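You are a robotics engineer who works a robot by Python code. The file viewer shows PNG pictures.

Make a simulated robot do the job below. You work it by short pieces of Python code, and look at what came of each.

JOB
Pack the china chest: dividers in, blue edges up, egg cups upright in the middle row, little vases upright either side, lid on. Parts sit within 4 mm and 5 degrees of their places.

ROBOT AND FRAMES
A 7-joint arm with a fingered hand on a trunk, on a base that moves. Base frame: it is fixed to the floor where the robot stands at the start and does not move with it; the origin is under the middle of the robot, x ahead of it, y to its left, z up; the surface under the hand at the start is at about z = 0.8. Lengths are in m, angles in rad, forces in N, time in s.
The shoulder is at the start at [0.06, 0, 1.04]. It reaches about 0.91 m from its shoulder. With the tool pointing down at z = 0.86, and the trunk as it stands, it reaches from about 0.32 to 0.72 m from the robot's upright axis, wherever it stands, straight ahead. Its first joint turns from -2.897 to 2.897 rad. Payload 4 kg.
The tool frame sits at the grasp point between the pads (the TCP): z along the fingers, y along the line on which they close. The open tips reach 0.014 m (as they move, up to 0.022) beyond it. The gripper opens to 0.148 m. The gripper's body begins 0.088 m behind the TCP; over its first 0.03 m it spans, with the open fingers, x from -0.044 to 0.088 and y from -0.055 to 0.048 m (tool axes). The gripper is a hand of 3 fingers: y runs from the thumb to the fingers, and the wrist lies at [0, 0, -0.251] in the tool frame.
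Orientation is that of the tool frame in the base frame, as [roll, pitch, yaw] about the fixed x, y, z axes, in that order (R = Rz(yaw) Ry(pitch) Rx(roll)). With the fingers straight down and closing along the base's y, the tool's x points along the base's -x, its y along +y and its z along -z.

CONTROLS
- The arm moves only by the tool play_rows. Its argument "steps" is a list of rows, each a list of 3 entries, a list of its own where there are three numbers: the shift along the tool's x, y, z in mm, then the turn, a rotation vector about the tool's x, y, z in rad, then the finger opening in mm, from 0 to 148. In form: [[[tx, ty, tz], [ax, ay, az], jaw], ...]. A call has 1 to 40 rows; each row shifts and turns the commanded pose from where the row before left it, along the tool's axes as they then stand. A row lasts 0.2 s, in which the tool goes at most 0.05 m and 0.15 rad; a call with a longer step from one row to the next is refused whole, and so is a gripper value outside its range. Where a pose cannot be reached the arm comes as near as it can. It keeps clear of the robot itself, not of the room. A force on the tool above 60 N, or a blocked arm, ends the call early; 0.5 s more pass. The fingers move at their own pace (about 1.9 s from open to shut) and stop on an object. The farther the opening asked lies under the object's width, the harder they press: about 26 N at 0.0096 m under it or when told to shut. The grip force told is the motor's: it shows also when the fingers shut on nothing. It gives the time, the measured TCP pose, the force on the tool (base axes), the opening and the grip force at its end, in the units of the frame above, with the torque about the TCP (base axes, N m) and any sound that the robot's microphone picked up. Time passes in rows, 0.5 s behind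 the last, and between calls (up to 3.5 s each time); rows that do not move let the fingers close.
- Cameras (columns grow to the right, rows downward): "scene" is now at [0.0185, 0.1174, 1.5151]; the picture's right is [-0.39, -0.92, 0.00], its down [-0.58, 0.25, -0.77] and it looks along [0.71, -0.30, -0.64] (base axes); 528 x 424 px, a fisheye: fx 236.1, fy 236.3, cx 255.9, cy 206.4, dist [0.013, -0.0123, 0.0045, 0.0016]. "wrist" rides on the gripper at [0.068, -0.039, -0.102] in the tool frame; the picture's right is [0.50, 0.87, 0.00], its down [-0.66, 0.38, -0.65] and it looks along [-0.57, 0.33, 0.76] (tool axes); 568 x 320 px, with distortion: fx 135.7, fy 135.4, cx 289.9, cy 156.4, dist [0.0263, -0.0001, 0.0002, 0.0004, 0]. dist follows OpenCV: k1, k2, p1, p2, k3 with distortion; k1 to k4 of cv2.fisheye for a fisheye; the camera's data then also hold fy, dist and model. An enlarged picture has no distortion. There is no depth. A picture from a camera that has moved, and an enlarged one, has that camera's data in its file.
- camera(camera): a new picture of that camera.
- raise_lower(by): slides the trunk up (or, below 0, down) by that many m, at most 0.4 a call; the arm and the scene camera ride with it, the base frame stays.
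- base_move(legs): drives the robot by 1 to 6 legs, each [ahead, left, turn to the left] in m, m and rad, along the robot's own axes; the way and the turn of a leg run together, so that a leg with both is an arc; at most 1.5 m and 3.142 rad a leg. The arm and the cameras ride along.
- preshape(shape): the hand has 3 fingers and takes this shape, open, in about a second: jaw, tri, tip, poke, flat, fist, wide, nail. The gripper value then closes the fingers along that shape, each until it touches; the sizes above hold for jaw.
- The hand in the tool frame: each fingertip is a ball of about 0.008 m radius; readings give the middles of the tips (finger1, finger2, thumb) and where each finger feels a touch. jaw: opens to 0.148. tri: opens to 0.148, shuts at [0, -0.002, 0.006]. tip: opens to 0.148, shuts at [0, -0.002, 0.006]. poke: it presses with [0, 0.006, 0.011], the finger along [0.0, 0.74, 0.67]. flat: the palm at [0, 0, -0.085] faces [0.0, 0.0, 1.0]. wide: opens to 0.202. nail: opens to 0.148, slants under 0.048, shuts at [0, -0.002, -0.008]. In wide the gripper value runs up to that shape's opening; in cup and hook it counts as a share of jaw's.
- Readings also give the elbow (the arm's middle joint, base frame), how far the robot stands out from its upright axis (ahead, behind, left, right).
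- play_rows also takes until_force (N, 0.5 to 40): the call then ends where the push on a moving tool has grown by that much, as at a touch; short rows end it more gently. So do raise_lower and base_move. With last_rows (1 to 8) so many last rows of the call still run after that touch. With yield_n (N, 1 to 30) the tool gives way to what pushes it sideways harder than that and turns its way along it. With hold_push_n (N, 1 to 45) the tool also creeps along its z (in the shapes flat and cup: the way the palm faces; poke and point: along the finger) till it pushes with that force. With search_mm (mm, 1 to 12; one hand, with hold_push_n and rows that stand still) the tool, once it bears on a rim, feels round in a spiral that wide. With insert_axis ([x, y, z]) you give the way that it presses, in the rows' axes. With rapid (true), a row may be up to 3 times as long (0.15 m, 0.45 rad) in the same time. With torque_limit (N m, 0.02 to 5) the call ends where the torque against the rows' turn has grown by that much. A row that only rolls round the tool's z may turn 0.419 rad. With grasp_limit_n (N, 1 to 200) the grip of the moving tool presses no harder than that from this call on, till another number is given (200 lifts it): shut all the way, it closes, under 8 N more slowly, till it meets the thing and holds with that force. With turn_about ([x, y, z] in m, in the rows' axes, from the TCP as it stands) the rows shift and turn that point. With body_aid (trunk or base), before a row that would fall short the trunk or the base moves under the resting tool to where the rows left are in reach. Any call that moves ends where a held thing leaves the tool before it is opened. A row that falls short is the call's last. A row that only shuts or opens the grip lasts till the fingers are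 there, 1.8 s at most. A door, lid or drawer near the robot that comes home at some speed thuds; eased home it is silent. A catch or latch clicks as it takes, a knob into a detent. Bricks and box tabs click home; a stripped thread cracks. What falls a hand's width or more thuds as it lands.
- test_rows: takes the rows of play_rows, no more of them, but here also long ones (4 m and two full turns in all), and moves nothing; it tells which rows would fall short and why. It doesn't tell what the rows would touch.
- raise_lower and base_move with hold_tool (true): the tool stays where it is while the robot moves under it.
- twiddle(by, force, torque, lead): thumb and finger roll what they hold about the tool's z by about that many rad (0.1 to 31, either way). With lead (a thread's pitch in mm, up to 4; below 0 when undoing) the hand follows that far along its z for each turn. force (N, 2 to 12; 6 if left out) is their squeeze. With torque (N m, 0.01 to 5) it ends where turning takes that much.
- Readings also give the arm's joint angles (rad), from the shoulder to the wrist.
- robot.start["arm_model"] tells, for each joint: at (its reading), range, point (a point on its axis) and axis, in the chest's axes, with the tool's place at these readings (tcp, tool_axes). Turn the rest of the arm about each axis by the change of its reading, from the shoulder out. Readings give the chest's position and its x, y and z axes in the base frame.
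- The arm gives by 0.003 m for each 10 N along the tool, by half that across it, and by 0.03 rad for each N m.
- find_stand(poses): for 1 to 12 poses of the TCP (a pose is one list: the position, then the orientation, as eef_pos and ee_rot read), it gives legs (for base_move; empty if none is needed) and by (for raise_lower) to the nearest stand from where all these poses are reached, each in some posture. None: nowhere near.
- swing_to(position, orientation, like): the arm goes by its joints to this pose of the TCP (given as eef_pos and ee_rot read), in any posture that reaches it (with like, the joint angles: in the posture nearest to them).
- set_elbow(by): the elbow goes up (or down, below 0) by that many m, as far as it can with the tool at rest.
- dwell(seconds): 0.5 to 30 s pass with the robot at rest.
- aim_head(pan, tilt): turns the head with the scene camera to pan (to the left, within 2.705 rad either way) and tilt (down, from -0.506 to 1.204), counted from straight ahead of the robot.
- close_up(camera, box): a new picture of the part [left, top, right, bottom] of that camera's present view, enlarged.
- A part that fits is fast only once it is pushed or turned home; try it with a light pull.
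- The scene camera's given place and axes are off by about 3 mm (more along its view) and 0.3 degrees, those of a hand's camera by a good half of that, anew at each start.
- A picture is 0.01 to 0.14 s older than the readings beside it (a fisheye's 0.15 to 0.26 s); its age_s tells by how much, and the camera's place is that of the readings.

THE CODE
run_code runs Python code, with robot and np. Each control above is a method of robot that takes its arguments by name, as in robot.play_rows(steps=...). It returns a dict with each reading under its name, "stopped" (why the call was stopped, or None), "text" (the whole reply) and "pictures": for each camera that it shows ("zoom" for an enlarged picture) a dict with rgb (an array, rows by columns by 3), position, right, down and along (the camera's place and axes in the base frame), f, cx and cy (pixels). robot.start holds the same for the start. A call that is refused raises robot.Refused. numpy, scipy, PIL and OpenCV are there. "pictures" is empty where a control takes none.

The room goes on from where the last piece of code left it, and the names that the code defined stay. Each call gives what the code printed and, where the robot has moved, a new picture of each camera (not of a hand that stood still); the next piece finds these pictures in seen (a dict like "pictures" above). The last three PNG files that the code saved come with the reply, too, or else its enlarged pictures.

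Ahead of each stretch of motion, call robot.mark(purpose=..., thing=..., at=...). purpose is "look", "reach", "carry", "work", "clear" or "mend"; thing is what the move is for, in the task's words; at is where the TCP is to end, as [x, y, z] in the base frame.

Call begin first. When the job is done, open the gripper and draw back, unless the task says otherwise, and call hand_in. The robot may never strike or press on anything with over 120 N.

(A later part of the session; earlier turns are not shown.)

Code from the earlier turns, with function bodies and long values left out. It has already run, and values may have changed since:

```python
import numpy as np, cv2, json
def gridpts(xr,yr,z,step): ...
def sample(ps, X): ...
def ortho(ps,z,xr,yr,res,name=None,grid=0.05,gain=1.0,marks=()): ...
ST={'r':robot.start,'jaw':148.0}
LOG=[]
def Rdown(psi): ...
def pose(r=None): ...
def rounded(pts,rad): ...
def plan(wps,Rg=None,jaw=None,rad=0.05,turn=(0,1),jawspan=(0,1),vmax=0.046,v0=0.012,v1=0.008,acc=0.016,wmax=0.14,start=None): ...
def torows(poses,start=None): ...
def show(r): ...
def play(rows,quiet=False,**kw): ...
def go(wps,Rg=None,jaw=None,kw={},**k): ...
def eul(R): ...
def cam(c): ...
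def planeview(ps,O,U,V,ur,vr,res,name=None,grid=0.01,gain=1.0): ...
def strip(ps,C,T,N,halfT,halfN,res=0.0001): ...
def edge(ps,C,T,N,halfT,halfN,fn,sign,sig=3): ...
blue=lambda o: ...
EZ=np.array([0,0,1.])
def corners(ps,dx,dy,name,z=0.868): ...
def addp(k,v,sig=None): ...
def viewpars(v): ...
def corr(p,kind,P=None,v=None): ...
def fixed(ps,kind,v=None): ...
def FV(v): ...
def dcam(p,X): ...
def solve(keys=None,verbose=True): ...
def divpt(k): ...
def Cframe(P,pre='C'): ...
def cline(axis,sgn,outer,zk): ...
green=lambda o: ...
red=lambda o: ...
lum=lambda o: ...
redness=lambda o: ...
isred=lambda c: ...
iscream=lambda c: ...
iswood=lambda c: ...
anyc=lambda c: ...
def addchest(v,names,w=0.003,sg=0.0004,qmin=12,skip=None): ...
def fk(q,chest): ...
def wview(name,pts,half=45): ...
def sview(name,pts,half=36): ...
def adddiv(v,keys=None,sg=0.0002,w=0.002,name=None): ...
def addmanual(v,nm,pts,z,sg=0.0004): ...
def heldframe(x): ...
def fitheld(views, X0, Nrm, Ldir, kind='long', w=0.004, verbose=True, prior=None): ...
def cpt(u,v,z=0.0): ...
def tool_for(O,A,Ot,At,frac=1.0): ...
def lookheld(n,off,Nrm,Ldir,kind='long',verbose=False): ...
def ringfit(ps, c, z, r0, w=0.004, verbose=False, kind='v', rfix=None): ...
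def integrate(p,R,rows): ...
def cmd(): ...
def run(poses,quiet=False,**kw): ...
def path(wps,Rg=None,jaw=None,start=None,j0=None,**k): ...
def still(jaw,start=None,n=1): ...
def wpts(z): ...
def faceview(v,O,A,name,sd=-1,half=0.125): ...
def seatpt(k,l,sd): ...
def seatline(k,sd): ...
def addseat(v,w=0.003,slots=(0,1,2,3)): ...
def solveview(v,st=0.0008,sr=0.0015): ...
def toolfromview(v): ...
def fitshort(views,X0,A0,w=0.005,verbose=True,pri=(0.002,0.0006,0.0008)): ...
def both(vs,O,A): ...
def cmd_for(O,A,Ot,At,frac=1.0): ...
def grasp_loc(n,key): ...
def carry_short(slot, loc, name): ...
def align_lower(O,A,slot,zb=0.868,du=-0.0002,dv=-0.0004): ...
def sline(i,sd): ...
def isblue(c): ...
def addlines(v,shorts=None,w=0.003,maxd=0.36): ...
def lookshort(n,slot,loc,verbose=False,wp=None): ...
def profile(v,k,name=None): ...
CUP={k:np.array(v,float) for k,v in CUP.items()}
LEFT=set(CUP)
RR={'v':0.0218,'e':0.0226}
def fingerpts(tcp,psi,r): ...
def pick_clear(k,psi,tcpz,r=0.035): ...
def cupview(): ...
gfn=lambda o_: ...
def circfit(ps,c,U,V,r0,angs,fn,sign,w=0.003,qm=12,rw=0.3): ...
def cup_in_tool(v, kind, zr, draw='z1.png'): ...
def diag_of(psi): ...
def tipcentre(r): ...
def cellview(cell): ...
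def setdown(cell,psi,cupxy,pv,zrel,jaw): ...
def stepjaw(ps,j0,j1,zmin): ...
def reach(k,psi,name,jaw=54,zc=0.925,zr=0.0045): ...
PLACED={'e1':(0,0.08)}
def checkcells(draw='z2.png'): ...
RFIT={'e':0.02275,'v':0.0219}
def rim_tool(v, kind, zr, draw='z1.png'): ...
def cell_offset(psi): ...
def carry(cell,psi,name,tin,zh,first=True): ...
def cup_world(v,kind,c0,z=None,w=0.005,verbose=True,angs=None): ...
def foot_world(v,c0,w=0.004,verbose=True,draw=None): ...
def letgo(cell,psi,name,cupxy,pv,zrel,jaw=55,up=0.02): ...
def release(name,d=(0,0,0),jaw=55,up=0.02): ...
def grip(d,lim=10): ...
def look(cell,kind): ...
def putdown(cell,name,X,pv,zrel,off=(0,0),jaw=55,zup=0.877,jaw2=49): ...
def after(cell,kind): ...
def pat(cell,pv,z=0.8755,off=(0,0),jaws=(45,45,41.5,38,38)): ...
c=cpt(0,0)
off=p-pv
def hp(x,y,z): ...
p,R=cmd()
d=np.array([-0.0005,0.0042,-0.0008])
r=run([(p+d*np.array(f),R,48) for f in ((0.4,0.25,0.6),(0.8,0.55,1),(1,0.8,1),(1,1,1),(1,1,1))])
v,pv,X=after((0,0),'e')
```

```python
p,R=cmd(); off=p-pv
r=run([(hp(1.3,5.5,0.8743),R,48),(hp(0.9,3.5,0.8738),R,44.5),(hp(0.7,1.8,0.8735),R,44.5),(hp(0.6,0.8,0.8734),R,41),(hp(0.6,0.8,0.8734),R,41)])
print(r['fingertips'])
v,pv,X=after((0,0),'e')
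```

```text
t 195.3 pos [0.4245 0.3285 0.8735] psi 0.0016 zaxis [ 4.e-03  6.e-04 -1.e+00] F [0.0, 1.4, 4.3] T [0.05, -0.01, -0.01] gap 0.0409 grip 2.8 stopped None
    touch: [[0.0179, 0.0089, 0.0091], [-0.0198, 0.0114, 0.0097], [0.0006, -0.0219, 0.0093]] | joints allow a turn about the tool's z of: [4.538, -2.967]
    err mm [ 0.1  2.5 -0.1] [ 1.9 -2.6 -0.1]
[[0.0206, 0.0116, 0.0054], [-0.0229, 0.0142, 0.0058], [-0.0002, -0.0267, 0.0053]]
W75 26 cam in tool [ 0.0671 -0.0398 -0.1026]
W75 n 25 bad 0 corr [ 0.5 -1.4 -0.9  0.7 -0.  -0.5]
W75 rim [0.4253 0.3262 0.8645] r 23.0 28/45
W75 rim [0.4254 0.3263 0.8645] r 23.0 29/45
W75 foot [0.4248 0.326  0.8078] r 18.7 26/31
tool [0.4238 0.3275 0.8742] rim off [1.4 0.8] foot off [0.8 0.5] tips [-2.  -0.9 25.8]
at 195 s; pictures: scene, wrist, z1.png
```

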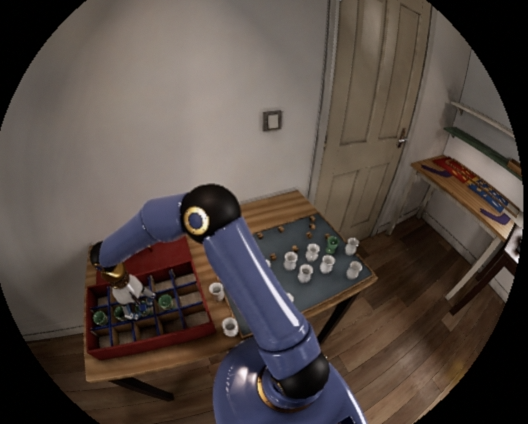

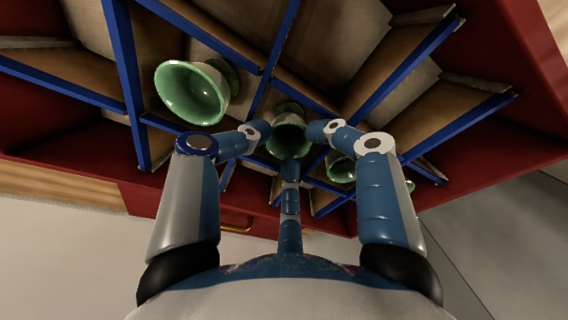

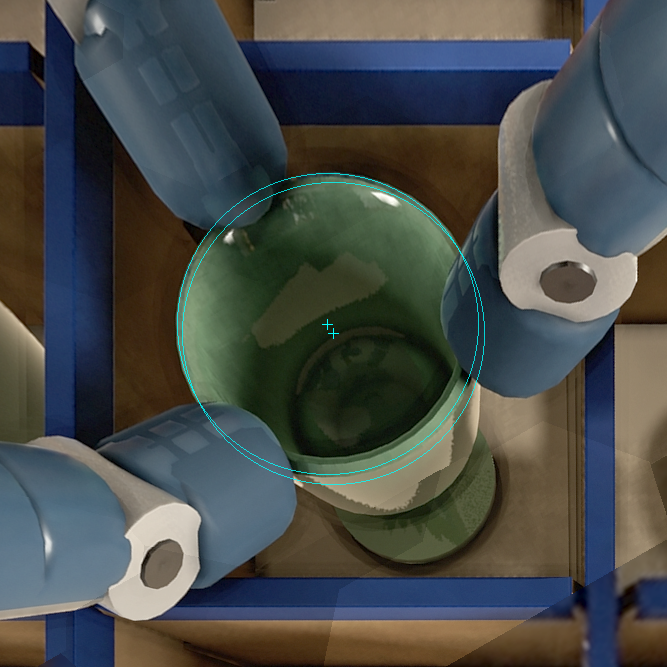

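```python
import re
out=[]
for i,(rows,kw,r_) in enumerate(LOG):
    ln=[l for l in r_['text'].split('\n') if l.startswith('touch')]
    if not ln: continue
    T=eval(ln[0][6:].replace('-,','None,').replace('-]','None]').replace('[-, ','[None, '))
    F=np.array(r_['fingertips'])
    for j,(t_,f_) in enumerate(zip(T,F)):
        if t_ is None: continue
        a=np.radians([30,150,-90][j]); u=np.array([np.cos(a),np.sin(a)]); w_=np.array([-u[1],u[0]])
        d_=np.array(t_)-f_
        out.append((i,r_['time_s'],['f1','f2','th'][j],round(f_[:2]@u*1000,1),round(d_[:2]@u*1000,1),round(d_[:2]@w_*1000,1),round(d_[2]*1000,1),r_['finger_gap'],r_['gripper_force']))
for o in out:
    if o[3]>15: print(o)
```

```text
(43, 112.5, 'f1', np.float64(26.2), np.float64(-6.0), np.float64(0.1), np.float64(-0.8), 0.043, 10.1)
(43, 112.5, 'f2', np.float64(27.8), np.float64(-6.2), np.float64(1.8), np.float64(-1.9), 0.043, 10.1)
(43, 112.5, 'th', np.float64(26.5), np.float64(-4.2), np.float64(-0.8), np.float64(-1.3), 0.043, 10.1)
(44, 116.4, 'f1', np.float64(25.2), np.float64(-4.8), np.float64(1.9), np.float64(-0.5), 0.0423, 10.3)
(44, 116.4, 'f2', np.float64(27.0), np.float64(-4.4), np.float64(1.0), np.float64(-0.1), 0.0423, 10.3)
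(44, 116.4, 'th', np.float64(26.5), np.float64(-5.2), np.float64(0.3), np.float64(-1.3), 0.0423, 10.3)
(45, 117.7, 'f1', np.float64(27.3), np.float64(-6.6), np.float64(0.6), np.float64(-1.4), 0.0444, 0.0)
(45, 117.7, 'f2', np.float64(29.4), np.float64(3.1), np.float64(1.2), np.float64(-1.2), 0.0444, 0.0)
(45, 117.7, 'th', np.float64(28.8), np.float64(-6.4), np.float64(-0.9), np.float64(-1.1), 0.0444, 0.0)
(46, 119.0, 'f2', np.float64(29.0), np.float64(12.6), np.float64(0.2), np.float64(-0.3), 0.0472, 0.1)
(48, 124.4, 'f1', np.float64(25.9), np.float64(-4.8), np.float64(-0.3), np.float64(0.7), 0.0445, 9.5)
(48, 124.4, 'f2', np.float64(26.5), np.float64(-5.6), np.float64(0.5), np.float64(1.2), 0.0445, 9.5)
(48, 124.4, 'th', np.float64(28.2), np.float64(-5.2), np.float64(1.5), np.float64(1.0), 0.0445, 9.5)
(49, 125.4, 'f1', np.float64(25.9), np.float64(-3.5), np.float64(-0.8), np.float64(1.3), 0.0445, 10.0)
(49, 125.4, 'f2', np.float64(26.6), np.float64(-5.1), np.float64(0.8), np.float64(0.9), 0.0445, 10.0)
(49, 125.4, 'th', np.float64(28.2), np.float64(-4.8), np.float64(1.6), np.float64(1.5), 0.0445, 10.0)
(63, 151.8, 'f1', np.float64(27.7), np.float64(-6.0), np.float64(1.6), np.float64(-0.9), 0.0426, 9.6)
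(63, 151.8, 'f2', np.float64(26.9), np.float64(-6.2), np.float64(-0.9), np.float64(-0.7), 0.0426, 9.6)
(63, 151.8, 'th', np.float64(27.0), np.float64(-5.3), np.float64(0.3), np.float64(-1.1), 0.0426, 9.6)
(64, 157.1, 'f1', np.float64(26.0), np.float64(-4.5), np.float64(0.6), np.float64(-0.6), 0.0419, 10.4)
(64, 157.1, 'f2', np.float64(26.9), np.float64(-5.0), np.float64(-1.0), np.float64(-0.2), 0.0419, 10.4)
(64, 157.1, 'th', np.float64(27.0), np.float64(-5.3), np.float64(-0.3), np.float64(-0.5), 0.0419, 10.4)
(65, 158.0, 'f1', np.float64(26.0), np.float64(-4.9), np.float64(1.2), np.float64(-0.3), 0.0419, 10.4)
(65, 158.0, 'f2', np.float64(26.9), np.float64(-4.5), np.float64(-0.5), np.float64(-0.4), 0.0419, 10.4)
(65, 158.0, 'th', np.float64(27.0), np.float64(-5.5), np.float64(-1.2), np.float64(-1.2), 0.0419, 10.4)
(68, 163.7, 'f1', np.float64(23.3), np.float64(-2.3), np.float64(3.4), np.float64(9.4), 0.0372, 2.9)
(68, 163.7, 'f2', np.float64(24.8), np.float64(-2.2), np.float64(-3.6), np.float64(7.5), 0.0372, 2.9)
(68, 163.7, 'th', np.float64(21.7), np.float64(-0.7), np.float64(-0.6), np.float64(8.2), 0.0372, 2.9)
(70, 171.0, 'f1', np.float64(27.6), np.float64(-5.3), np.float64(-0.0), np.float64(-1.7), 0.04, 9.1)
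(70, 171.0, 'f2', np.float64(24.9), np.float64(-5.3), np.float64(-1.0), np.float64(-0.3), 0.04, 9.1)
(70, 171.0, 'th', np.float64(27.1), np.float64(-5.1), np.float64(3.1), np.float64(-0.6), 0.04, 9.1)
(71, 176.1, 'f1', np.float64(27.8), np.float64(-5.5), np.float64(-0.2), np.float64(0.1), 0.0399, 7.6)
(71, 176.1, 'f2', np.float64(26.2), np.float64(-6.1), np.float64(-1.2), np.float64(0.4), 0.0399, 7.6)
(71, 176.1, 'th', np.float64(26.5), np.float64(-5.6), np.float64(2.9), np.float64(-1.0), 0.0399, 7.6)
(72, 179.1, 'th', np.float64(31.3), np.float64(-2.4), np.float64(0.0), np.float64(6.2), 0.0458, 0.1)
(73, 188.8, 'th', np.float64(32.4), np.float64(6.1), np.float64(1.7), np.float64(6.9), 0.0486, 0.1)
(74, 190.5, 'f1', np.float64(21.5), np.float64(-2.0), np.float64(0.3), np.float64(6.8), 0.0353, 2.3)
(74, 190.5, 'f2', np.float64(23.5), np.float64(-2.6), np.float64(1.6), np.float64(7.5), 0.0353, 2.3)
(74, 190.5, 'th', np.float64(23.3), np.float64(-1.2), np.float64(-0.2), np.float64(7.9), 0.0353, 2.3)
(77, 193.8, 'th', np.float64(31.6), np.float64(-5.6), np.float64(0.3), np.float64(3.0), 0.0476, 0.0)
(78, 195.3, 'f1', np.float64(23.6), np.float64(-3.7), np.float64(-1.0), np.float64(3.7), 0.0409, 2.8)
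(78, 195.3, 'f2', np.float64(26.9), np.float64(-4.1), np.float64(0.9), np.float64(3.9), 0.0409, 2.8)
(78, 195.3, 'th', np.float64(26.7), np.float64(-4.8), np.float64(0.8), np.float64(4.0), 0.0409, 2.8)
at 195 s; pictures: none, as the robot has not moved
```

```python
p,R=cmd(); robot.mark(purpose='clear',thing='egg cup',at=(p+EZ*0.02).tolist())
def reach(k,psi,name,jaw=54,zc=0.925,zr=0.003,pre=()):
    g=np.r_[CUP[k][:2],CUP[k][2]+zr]
    robot.mark(purpose='reach',thing=name,at=g.tolist())
    p,R=cmd(); pre=[(p+EZ*h,R,ST['jaw']) for h in pre]; st=(pre[-1][0],R) if pre else (p,R)
    L=np.linalg.norm((g-p)[:2])+0.11
    ps=path([[p[0],p[1],zc],[g[0],g[1],zc],g],Rdown(np.radians(psi)),jaw,start=st,rad=[0.028,0.035],turn=(0.03/L,1-0.04/L),v0=0.008,v1=0.006,acc=0.016)
    ps=pre+stepjaw(ps,ST['jaw'],jaw,0.905)
    tt=robot.test_rows(steps=torows(ps,cmd()))['text'].split('\n')[0]; assert tt.startswith('every'),tt
    return run(ps)
r=reach('e5',-90,'egg cup',zr=0.0035,pre=(0.0015,))
v=checkcells('z2.png')
w=cupview(); t=rim_tool(w,'e',0.003); print(tipcentre(ST['r']))
_=cup_in_tool(w,'e',t[2])
```

```text
t 200.1 pos [ 0.4369 -0.394   0.8648] psi -1.5686 zaxis [-0.0046 -0.003  -1.    ] F [-0.2, -0.4, -1.3] T [-0.01, 0.0, -0.02] gap 0.0554 grip 0.1 stopped None
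    joints allow a turn about the tool's z of: [4.363, -2.793]
    err mm [ 2.2 -0.4 -3.2] [-3.   4.6  2.2]
S76 n 44 bad 0 corr [ 0.5 -0.1 -0.2  0.2 -0.  -0.2]
e1 (0, 0.08) off mm [ 1.2 -2.5] r 23.4 28/28
e2 (0, -0.08) off mm [ 1.5 -2.2] r 23.3 28/28
e3 (0, 0.16) off mm [0.2 0.4] r 23.5 25/28
e4 (0, 0) off mm [ 1.6 -0.1] r 23.4 28/28
W77 7 cam in tool [ 0.0682 -0.0394 -0.102 ]
rim (by radius) in tool [ 0.3 -1.7 -1. ] r 23.7 25/38 world [ 0.4349 -0.3935  0.8662]
(array([-0.00027117, -0.00022297]), np.float64(0.03497710544756548))
rim in tool [ 0.1 -1.6 -1. ] r 22.7 27/38 world [ 0.435  -0.3937  0.8662]
foot in tool [-0.9 -0.6 55.5] r 18.97 27/27 world [ 0.4358 -0.3948  0.8097]
at 200 s; pictures: scene, wrist, z2.png, z1.png
```

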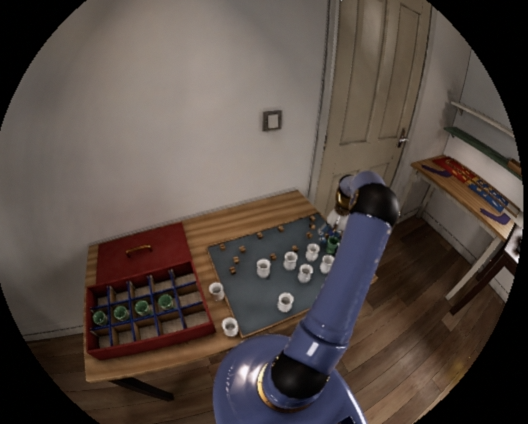

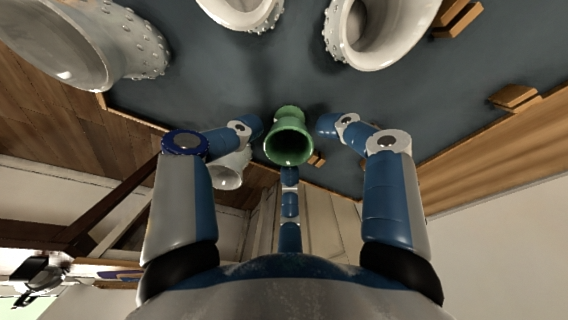

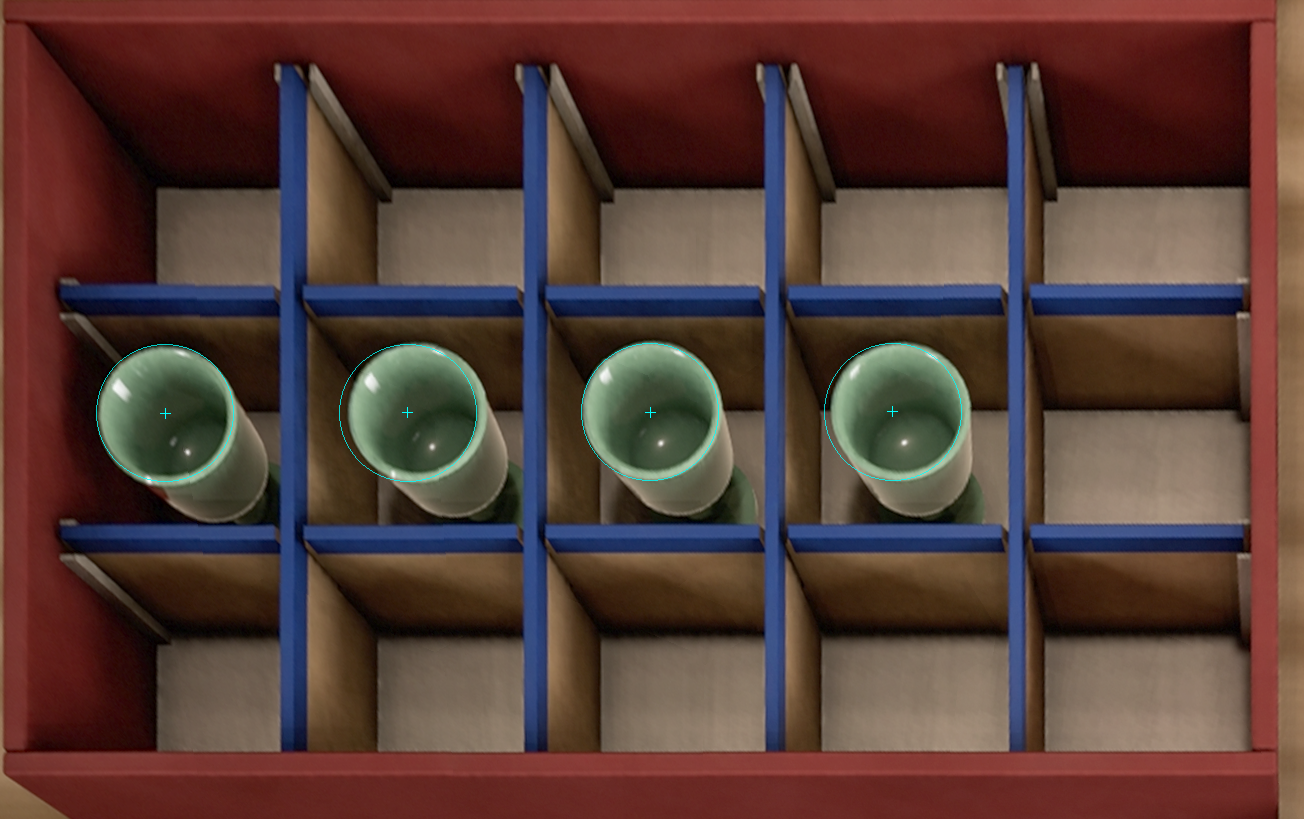

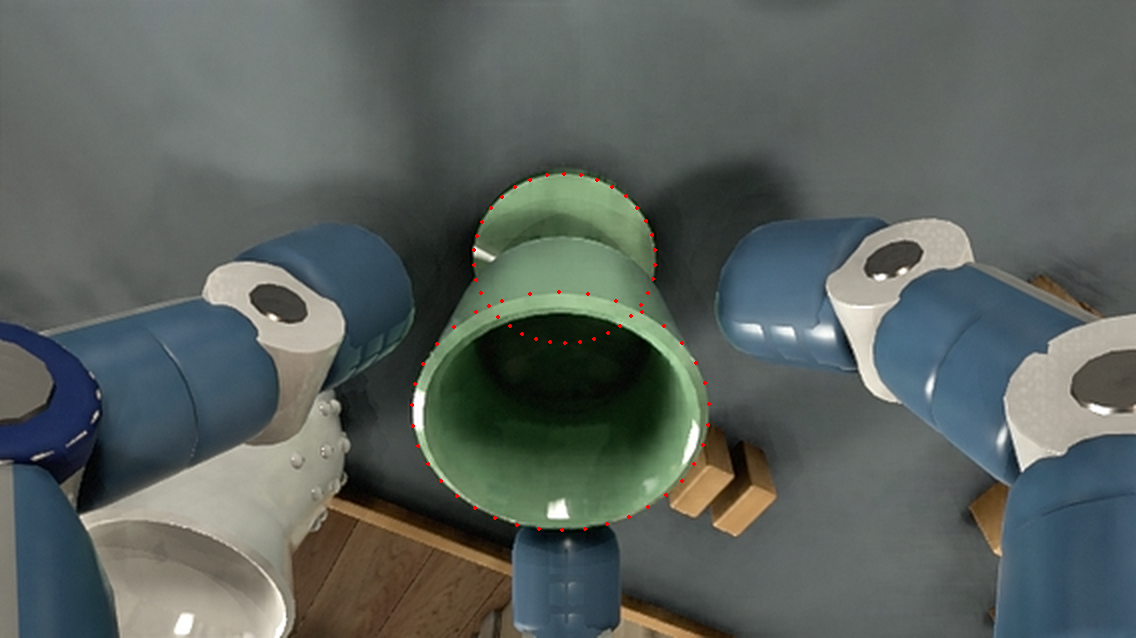

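```python
r=grip([-0.0006,-0.0005,0.0026])
w=cupview(); t=rim_tool(w,'e',0.002); print(tipcentre(ST['r'])); _=cup_in_tool(w,'e',t[2])
```

```text
t 201.3 pos [ 0.4344 -0.3944  0.8677] psi -1.5686 zaxis [-0.0046 -0.003  -1.    ] F [-0.4, 0.6, 0.7] T [0.01, -0.01, 0.0] gap 0.0433 grip 10.3 stopped None
    touch: [[0.0176, 0.0112, 0.0037], [-0.0181, 0.0113, 0.0041], [0.0002, -0.0227, 0.0046]] | joints allow a turn about the tool's z of: [4.363, -2.793]
    err mm [-0.  -0.2 -2.4] [-2.6  3.9  1.9]
['fingertips: [[0.0226, 0.0128, 0.0048], [-0.023, 0.0134, 0.0047], [-0.0002, -0.0286, 0.0051]]']
W78 7 cam in tool [ 0.0686 -0.038  -0.1022]
rim (by radius) in tool [ 0.9 -0.7  1.5] r 22.86 26/38 world [ 0.4347 -0.3928  0.8667]
(array([-0.00039231, -0.00151583]), np.float64(0.027084855422672426))
rim in tool [ 0.1 -1.   1.5] r 21.96 17/38 world [ 0.4344 -0.3936  0.8667]
foot in tool [-0.2  0.5 58. ] r 18.97 27/27 world [ 0.4356 -0.394   0.8102]
at 201 s; pictures: scene, wrist, z1.png
```

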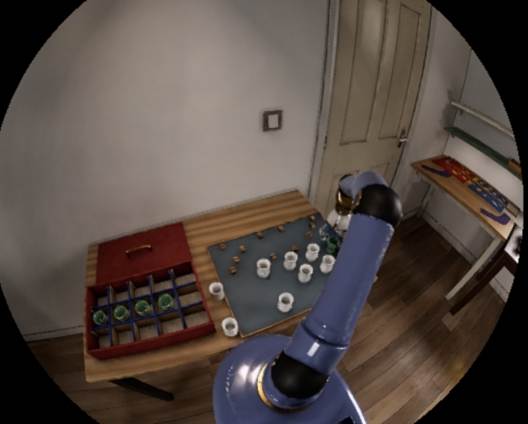

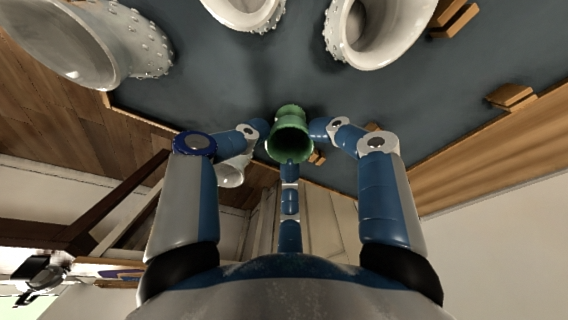

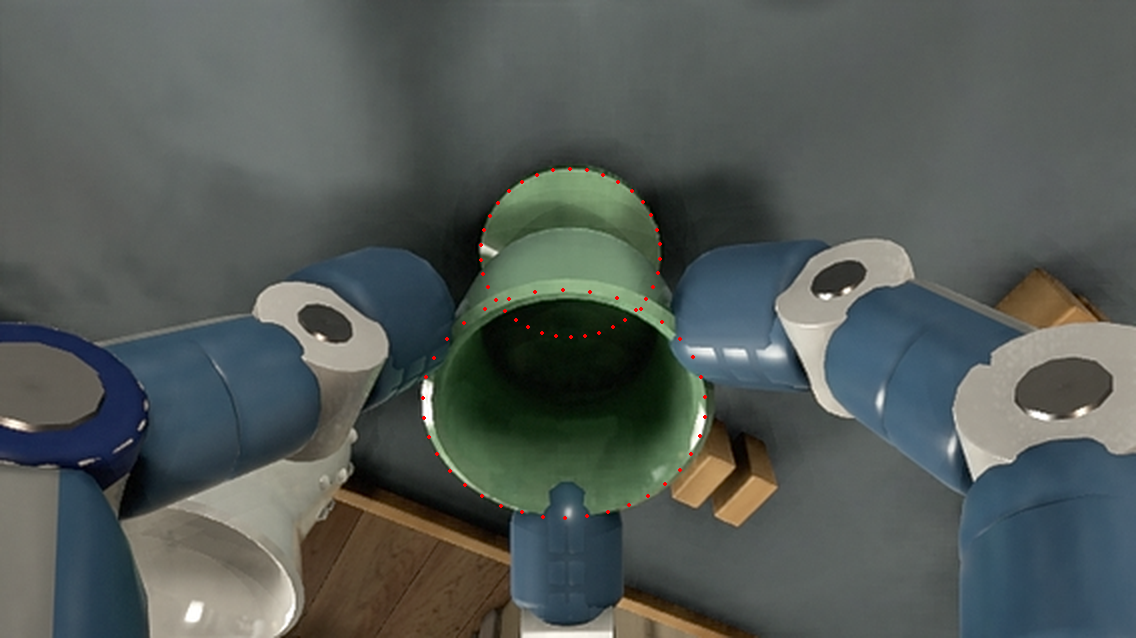

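```python
OFFS={'straight':0.0017,'diag':0.0012}
def cell_offset(psi):
    th=np.radians(psi-90)
    if abs(psi%90)<1e-6: return -np.array([np.cos(th),np.sin(th),0])*OFFS['straight']
    return np.array([np.sign(np.cos(th)),np.sign(np.sin(th)),0])*OFFS['diag']
r=carry((0,-0.16),-180,'egg cup',np.array([0.0005,-0.0008,0]),0.878)
v,pv,X=look((0,-0.16),'e')
```

```text
t 205.9 pos [0.4231 0.1634 0.8786] psi -3.1376 zaxis [-0.003  -0.0026 -1.    ] F [-0.5, 0.2, -1.2] T [-0.01, 0.0, -0.03] gap 0.0427 grip 9.9 stopped None
    touch: [[0.0183, 0.0121, 0.0036], [-0.0186, 0.0112, 0.0042], [-0.0002, -0.0215, 0.0045]] | joints allow a turn about the tool's z of: [1.92, -5.934]
    err mm [-0.7  0.4  0.6] [-2.6  3.   2.2]
W79 19 cam in tool [ 0.0682 -0.0375 -0.1012]
W79 n 14 bad 0 corr [-0.   0.1 -0.1 -0.4  0.2 -0.2]
rim (by radius) in tool [0.9 0.1 1.2] r 22.7 30/38 world [0.4241 0.1619 0.8771]
rim in tool [1.  0.1 1.2] r 22.75 23/38 world [0.4242 0.162  0.8771]
foot in tool [ 1.4  0.3 57.7] r 18.66 26/27 world [0.4243 0.1616 0.8206]
tool by view [0.4232 0.162  0.8783] rim off mm [-0.2 -3.5] rim z 0.8771 tips [ 0.3  0.1 26.8] tip z [5.5 5.  5. ]
at 206 s; pictures: scene, wrist, z1.png
```

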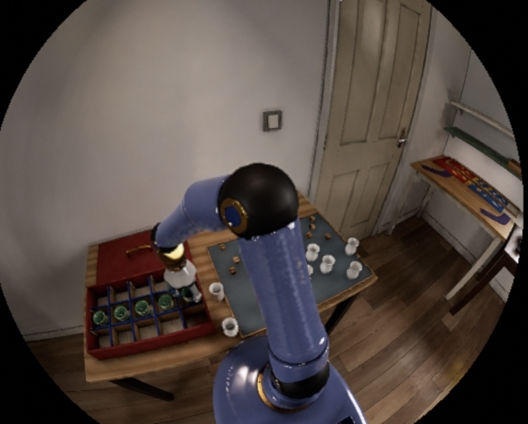

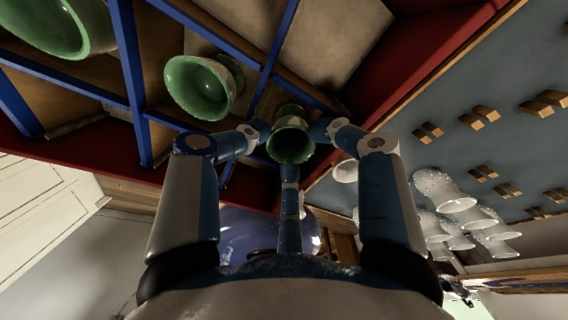

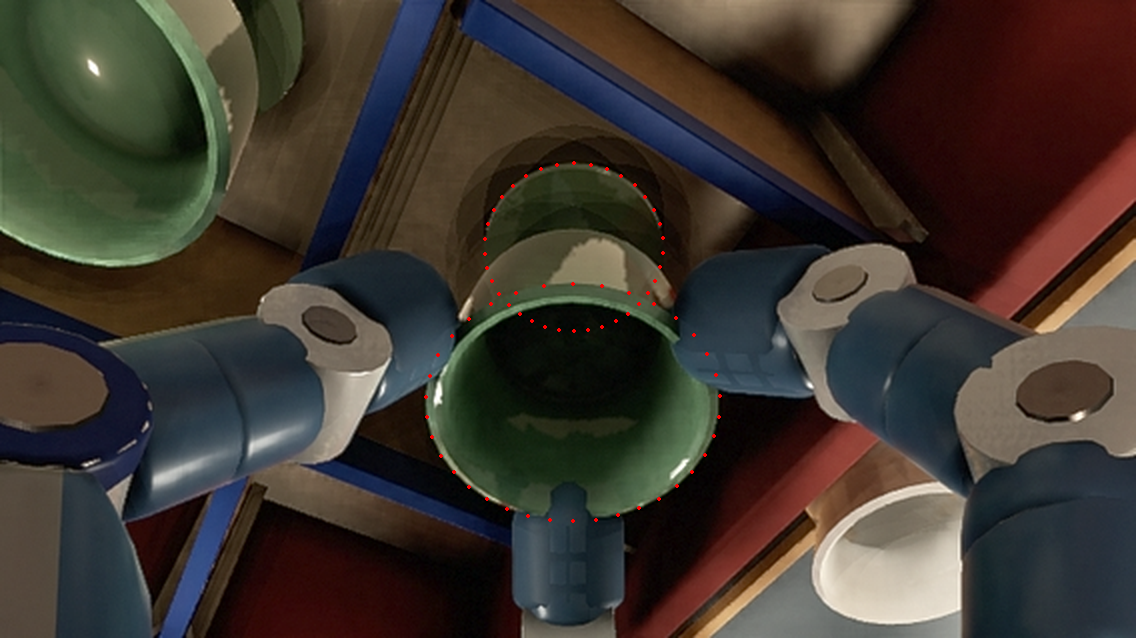

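```python
def lower(cell,X,pv,zrel,off,**kw):
    c=cpt(*cell)+off; p,R=cmd(); d=np.r_[(c-X)[:2],zrel-pv[2]]; q=p+d; print('shift',np.round(d*1000,1))
    return run([(p+d*np.array([0.75,0.75,0.45]),R,30),(p+d*np.array([1,1,0.85]),R,30),(q,R,30)],**kw)
def release(name,d=(0,0,0),jaw=55,ups=(0.0003,0.002,0.006,0.010)):
    p,R=cmd(); q=p+np.array(d); robot.mark(purpose='clear',thing=name,at=(q+EZ*ups[-1]).tolist())
    pre=[(q,R,30),(q,R,30)] if np.linalg.norm(d)>0 else []
    return run(pre+[(q+EZ*u,R,jaw) for u in ups])
cell=(0,-0.16); of=cell_offset(-180)
r=lower(cell,X,pv,0.8712,of)
v,pv,X=look(cell,'e')
e=np.r_[(cpt(*cell)+of-X)[:2],0.8712-pv[2]]; print('left',np.round(e*1000,1))
r=release('egg cup',e if np.abs(e).max()>0.0007 else (0,0,0))
PLACED['e5']=cell; LEFT.remove('e5')
v,pv,X=after(cell,'e')
```

```text
shift [ 0.2  1.8 -7.1]
t 206.7 pos [0.4227 0.1654 0.8718] psi -3.1376 zaxis [-1.e-03 -6.e-04 -1.e+00] F [0.5, -0.1, -1.0] T [0.02, 0.0, 0.0] gap 0.0427 grip 9.8 stopped None
    touch: [[0.0176, 0.0121, 0.0039], [-0.0186, 0.0121, 0.0035], [0.0005, -0.0218, 0.0034]] | joints allow a turn about the tool's z of: [1.92, -5.934]
    err mm [-1.1  0.5  0.8] [-0.2  0.5  1.8]
W80 19 cam in tool [ 0.0689 -0.0397 -0.101 ]
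W80 n 13 bad 0 corr [ 1.   1.   0.5 -0.7  1.1 -0.7]
rim (by radius) in tool [0.9 0.  1.5] r 22.63 35/38 world [0.4236 0.1647 0.8701]
rim in tool [ 1.  -0.   1.5] r 22.76 30/38 world [0.4237 0.1648 0.8701]
foot in tool [ 1.3  0.4 58. ] r 18.69 26/27 world [0.4239 0.1643 0.8136]
tool by view [0.4228 0.1648 0.8716] rim off mm [-0.6 -0.7] rim z 0.8701 tips [ 0.3  0.1 26.8] tip z [5.5 5.  5. ]
left [ 0.6 -1.  -0.4]
t 209.2 pos [0.424  0.1639 0.8805] psi -3.1376 zaxis [-0.001  -0.0026 -1.    ] F [-0.5, -2.2, 0.6] T [-0.01, 0.04, 0.03] gap 0.0563 grip 0.1 stopped None
    touch: [-, -, [0.0048, -0.0403, 0.0148]] | joints allow a turn about the tool's z of: [1.92, -5.934]
    err mm [-0.3 -0.  -0.2] [-2.2  0.5  1.6]
W81 19 cam in tool [ 0.0682 -0.0384 -0.1024]
W81 n 14 bad 0 corr [ 0.9  1.  -0.  -0.8  0.1 -0.1]
W81 rim [0.4237 0.1617 0.8645] r 23.1 36/45
W81 rim [0.4237 0.1618 0.8645] r 23.1 38/45
W81 foot [0.4244 0.162  0.8078] r 18.7 27/31
tool [0.4239 0.1622 0.8819] rim off [-0.5 -3.7] foot off [ 0.2 -3.5] tips [-1.  -0.4 36.9]
at 209 s; pictures: scene, wrist, z1.png
```

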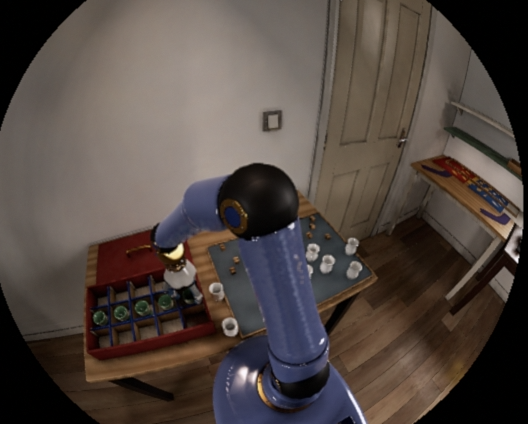

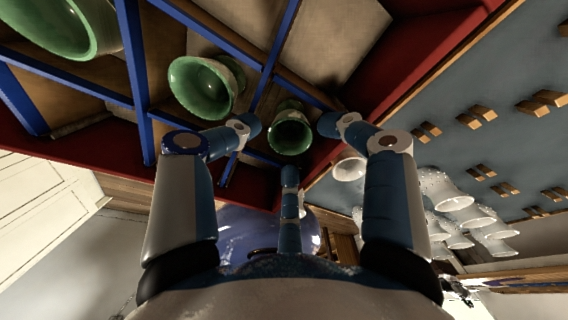

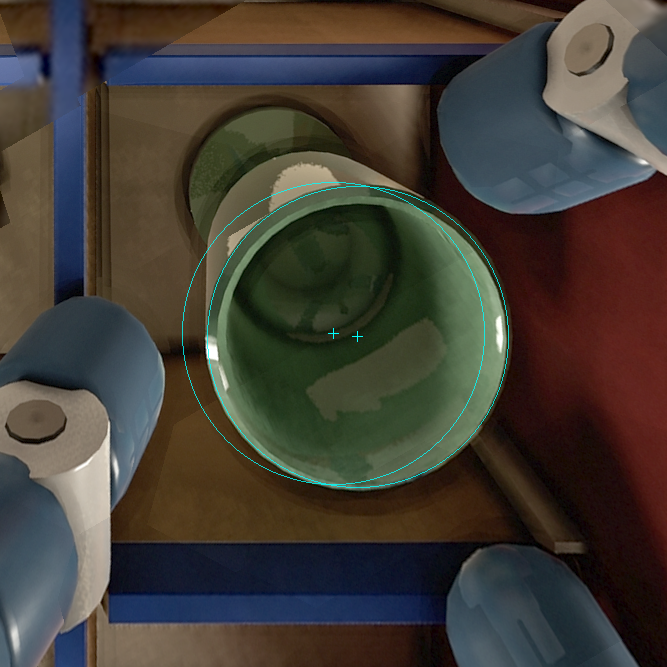

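```python
MOFF=np.array([0.0008,-0.0004,0])   # where a centred cup shows in the tool frame
def pat2(cell,name,X,pv,kind='e',over=0.15,jaws=None,dz=0.0093):
    c=cpt(*cell); p,R=cmd(); off=p-pv-R@MOFF; e=np.r_[(X-c)[:2],0]; zt=(0.8645 if kind=='e' else 0.868)+dz
    jaws=jaws or ((47,44,41) if kind=='e' else (45.5,42.5,39.5))
    robot.mark(purpose='mend',thing=name,at=[c[0],c[1],zt])
    P=lambda f,z: c+e*f+EZ*z+off
    ps=[(P(0.7,max(zt+0.005,(pv[2]+zt)/2)),R,jaws[0]),(P(0.7,zt+0.0025),R,jaws[0]),(P(0.7,zt+0.0004),R,jaws[0]),(P(0.35,zt),R,jaws[1]),(P(0,zt),R,jaws[1]),(P(-over,zt),R,jaws[2]),(P(-over,zt),R,jaws[2])]
    return run(ps)
r=pat2(cell,'egg cup',X*0.5+0.5*np.r_[0.4244,0.162,0.8645],pv)
v,pv,X=after(cell,'e')
```

```text
t 211.1 pos [0.4253 0.1668 0.8729] psi -3.1376 zaxis [-3.e-03 -6.e-04 -1.e+00] F [-1.7, 0.1, 1.2] T [-0.01, 0.0, -0.01] gap 0.0403 grip 0.0 stopped None
    touch: [-, [-0.0197, 0.0122, 0.0086], [0.0005, -0.0333, 0.0075]] | joints allow a turn about the tool's z of: [1.92, -5.934]
    err mm [ 1.4 -0.5  0.2] [-0.2  2.5  1.6]
W82 19 cam in tool [ 0.0669 -0.0408 -0.1026]
W82 n 7 bad 1 corr [ 0.5  0.5 -0.3 -0.2  0.2 -0.4]
W82 rim [0.4232 0.1672 0.8645] r 23.1 31/45
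W82 rim [0.4231 0.1672 0.8645] r 23.1 34/45
W82 foot [0.4237 0.1674 0.8078] r 18.8 31/31
tool [0.4242 0.1682 0.8745] rim off [-1.1  1.7] foot off [-0.5  2. ] tips [-0.2  0.1 28.6]
at 211 s; pictures: scene, wrist, z1.png
```

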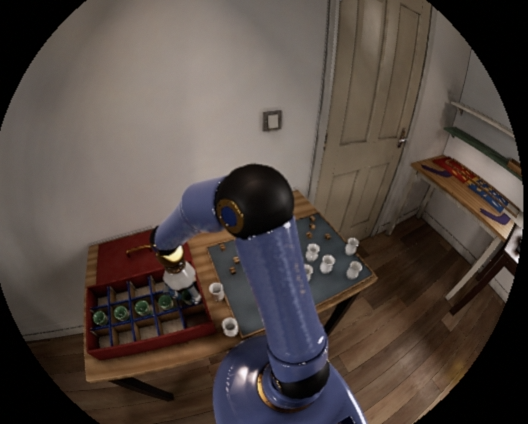

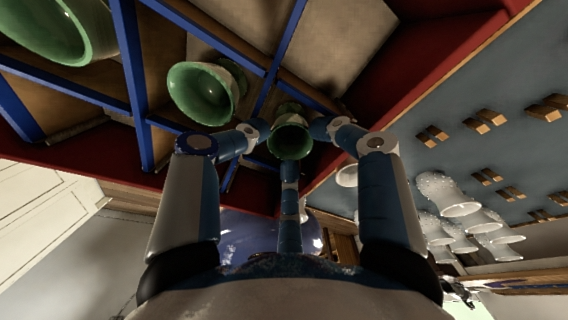

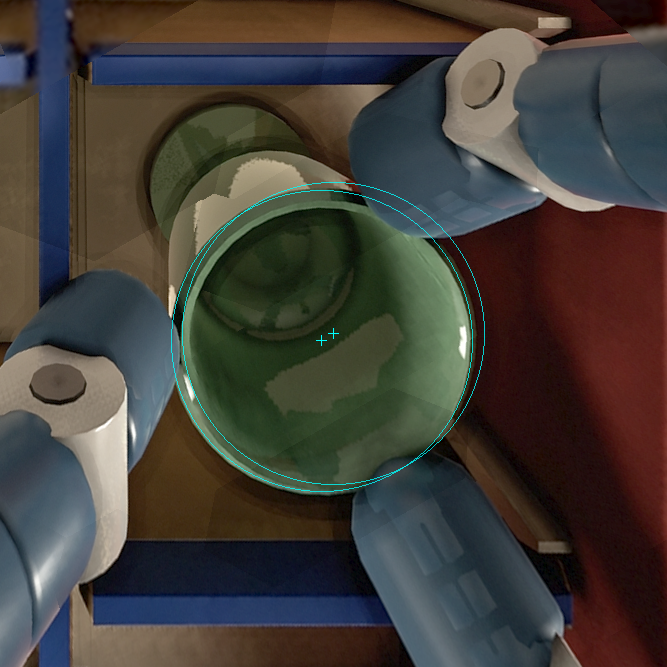

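```python
print(LEFT)
def show_clear(k):
    print(k,np.round(CUP[k],4),' '.join(f'{ps_}:{pick_clear(k,np.radians(ps_),CUP[k][2]+0.002)*1000-3:.0f}' for ps_ in range(-180,61,15)))
for k in list(LEFT): show_clear(k)
print(RR,RFIT)
```

```text
{'v2', 'v4', 'v10', 'v7', 'v3', 'v9', 'v6', 'v8', 'v1', 'v5'}
v2 [ 0.4349 -0.2046  0.868 ] -180:2 -165:9 -150:18 -135:22 -120:19 -105:10 -90:3 -75:-0 -60:2 -45:9 -30:18 -15:22 0:19 15:10 30:3 45:-0 60:2
v4 [ 0.3652 -0.2248  0.868 ] -180:20 -165:10 -150:3 -135:-0 -120:2 -105:9 -90:18 -75:26 -60:20 -45:10 -30:3 -15:-0 0:2 15:9 30:18 45:26 60:20
v10 [0.2857 0.0757 0.862 ] -180:1 -165:12 -150:21 -135:20 -120:8 -105:-2 -90:-9 -75:-11 -60:1 -45:12 -30:21 -15:20 0:8 15:-2 30:-9 45:-11 60:1
v7 [ 0.2948 -0.1101  0.868 ] -180:63 -165:72 -150:68 -135:70 -120:65 -105:58 -90:54 -75:57 -60:63 -45:72 -30:68 -15:70 0:65 15:58 30:54 45:57 60:63
v3 [ 0.435  -0.2994  0.868 ] -180:2 -165:9 -150:18 -135:26 -120:20 -105:10 -90:3 -75:-0 -60:2 -45:9 -30:18 -15:26 0:20 15:10 30:3 45:-0 60:2
v9 [0.4188 0.0739 0.862 ] -180:-12 -165:-11 -150:-7 -135:0 -120:10 -105:0 -90:-7 -75:-11 -60:-12 -45:-11 -30:-7 -15:0 0:10 15:0 30:-7 45:-11 60:-12
v6 [ 0.391 -0.461  0.868] -180:64 -165:54 -150:45 -135:39 -120:38 -105:43 -90:51 -75:61 -60:64 -45:54 -30:45 -15:39 0:38 15:43 30:51 45:61 60:64
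v8 [ 0.2955 -0.3946  0.868 ] -180:38 -165:43 -150:47 -135:37 -120:29 -105:26 -90:28 -75:34 -60:38 -45:43 -30:47 -15:37 0:29 15:26 30:28 45:34 60:38
v1 [ 0.4448 -0.1037  0.868 ] -180:51 -165:40 -150:31 -135:26 -120:25 -105:30 -90:38 -75:48 -60:51 -45:40 -30:31 -15:26 0:25 15:30 30:38 45:48 60:51
v5 [ 0.3652 -0.3194  0.868 ] -180:19 -165:10 -150:3 -135:-0 -120:2 -105:9 -90:18 -75:21 -60:19 -45:10 -30:3 -15:-0 0:2 15:9 30:18 45:21 60:19
{'v': 0.0218, 'e': 0.0226} {'e': 0.02275, 'v': 0.0219}
at 211 s; pictures: none, as the robot has not moved
```

```python
r=reach('v1',-150,'little vase',zr=0.0035,pre=(0.0015,))
v=checkcells('z2.png')
w=cupview(); t=rim_tool(w,'v',0.003); print(tipcentre(ST['r']))
_=cup_in_tool(w,'v',t[2])
```

```text
t 214.0 pos [ 0.4461 -0.104   0.8711] psi -2.6226 zaxis [-5.e-04  5.e-03 -1.e+00] F [0.3, 0.5, -0.8] T [-0.03, 0.02, -0.03] gap 0.0527 grip 0.2 stopped None
    joints allow a turn about the tool's z of: [3.142, -4.712]
    err mm [ 1.3 -0.3 -0.4] [ 5.   0.6 -4.6]
S83 n 44 bad 0 corr [ 0.1  0.1  0.1  0.2 -0.  -0.2]
e1 (0, 0.08) off mm [ 1.2 -2.4] r 23.4 28/28
e2 (0, -0.08) off mm [ 1.5 -2. ] r 23.3 28/28
e3 (0, 0.16) off mm [0.1 0.4] r 23.5 26/28
e4 (0, 0) off mm [1.5 0. ] r 23.4 28/28
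e5 (0, -0.16) off mm [-0.9  0.4] r 23.2 28/28
W84 7 cam in tool [ 0.0688 -0.0385 -0.1027]
rim (by radius) in tool [-0.9 -1.5  3.2] r 21.86 37/38 world [ 0.4455 -0.1031  0.8689]
(array([ 0.0002571 , -0.00015989]), np.float64(0.03454046853750591))
rim in tool [-0.9 -1.5  3.2] r 21.91 33/38 world [ 0.4455 -0.1031  0.8689]
foot in tool [-1.5 -1.1 49.2] r 21.53 13/29 world [ 0.4452 -0.1034  0.8229]
at 214 s; pictures: scene, wrist, z2.png, z1.png
```

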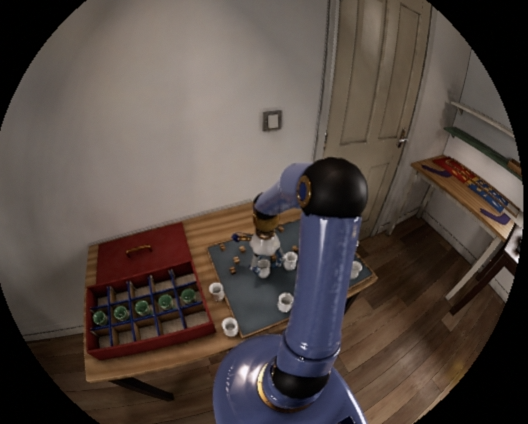

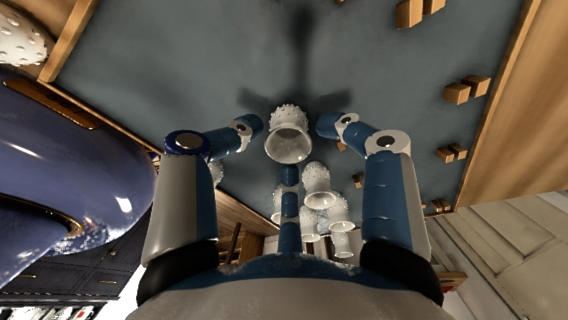

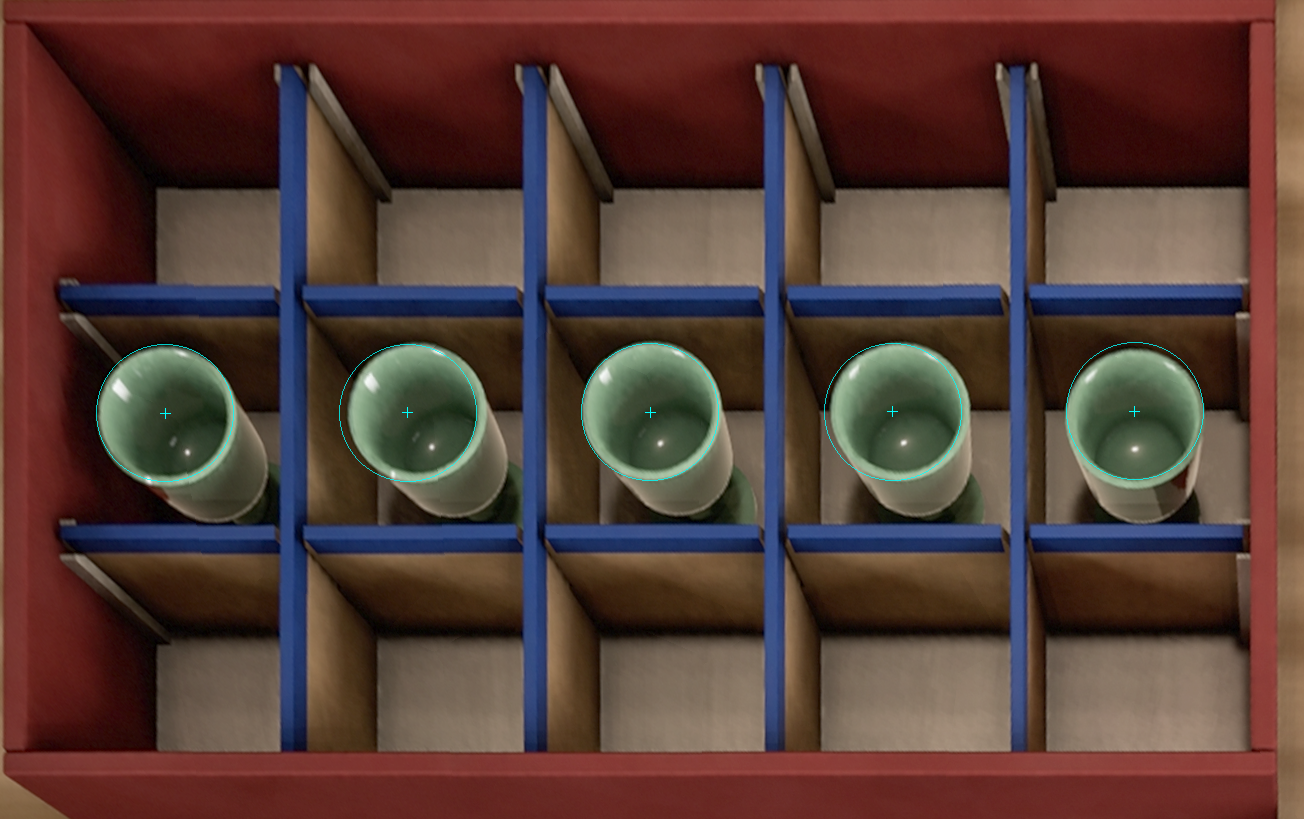

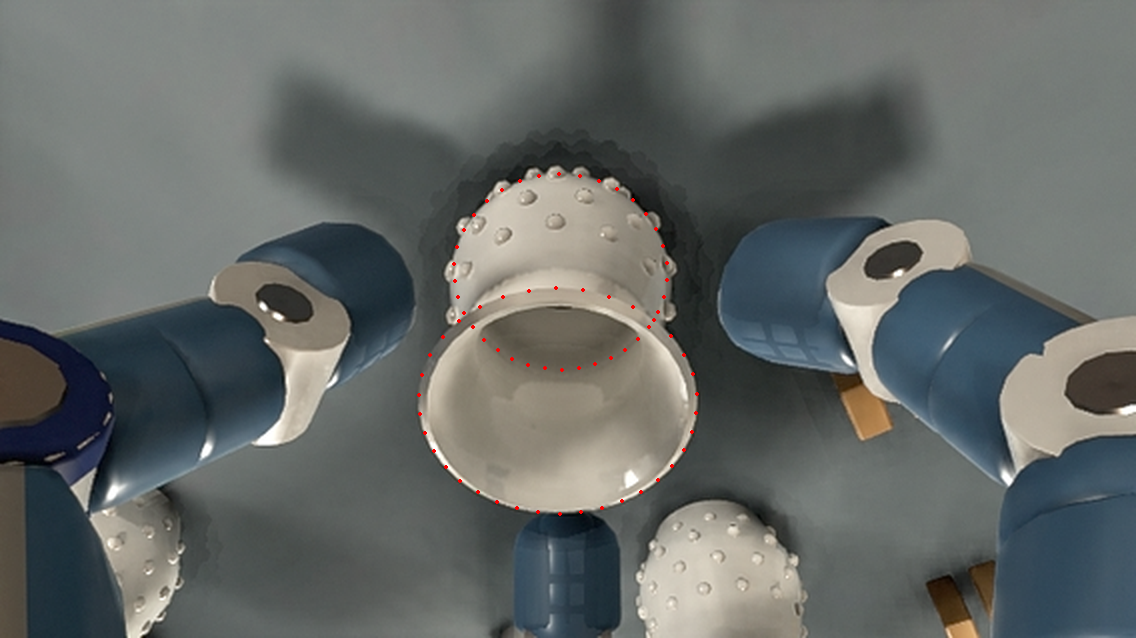

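```python
def autogrip(k,t,w,zt=0.002):
    p,R=pose(); pv,Rv=toolfromview(w); z0=CUP[k][2]
    zest=0.5*t[2]+0.25*(p[2]-z0)+0.25*(pv[2]-z0)
    d=R@np.r_[(t-MOFF)[:2]*0.85,0]; d[2]=zt-zest; print('grip shift',np.round(d*1000,1),'zest',round(zest*1000,1))
    r=grip(d); w=cupview(); t=rim_tool(w,k[0],0.002); print(tipcentre(r)); o=cup_in_tool(w,k[0],t[2]); return t
t=autogrip('v1',t,w)
```

```text
grip shift [-1.7  0.  -1.4] zest 3.4
t 215.5 pos [ 0.4419 -0.1048  0.8681] psi -2.6226 zaxis [-5.e-04  5.e-03 -1.e+00] F [-0.2, -0.1, 0.4] T [0.02, -0.01, 0.02] gap 0.0362 grip 7.0 stopped None
    touch: [[0.0177, 0.0093, 0.0039], [-0.0172, 0.0092, 0.0047], [0.0001, -0.0188, 0.004]] | joints allow a turn about the tool's z of: [3.142, -4.712]
    err mm [-1.4 -1.1 -2. ] [ 4.2  0.5 -3.9]
['fingertips: [[0.0216, 0.0129, 0.0049], [-0.0224, 0.013, 0.0051], [-0.0007, -0.0247, 0.0061]]']
W85 7 cam in tool [ 0.0709 -0.0392 -0.103 ]
rim (by radius) in tool [-0.2 -0.4  0.3] r 22.29 36/38 world [ 0.4442 -0.1028  0.869 ]
(array([-0.00042818,  0.00055169]), np.float64(0.025253148322138316))
rim in tool [-0.  -0.5  0.3] r 21.94 32/38 world [ 0.4442 -0.1026  0.869 ]
foot in tool [-0.4  0.1 46.3] r 21.51 15/29 world [ 0.4443 -0.103   0.823 ]
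at 216 s; pictures: scene, wrist, z1.png
```

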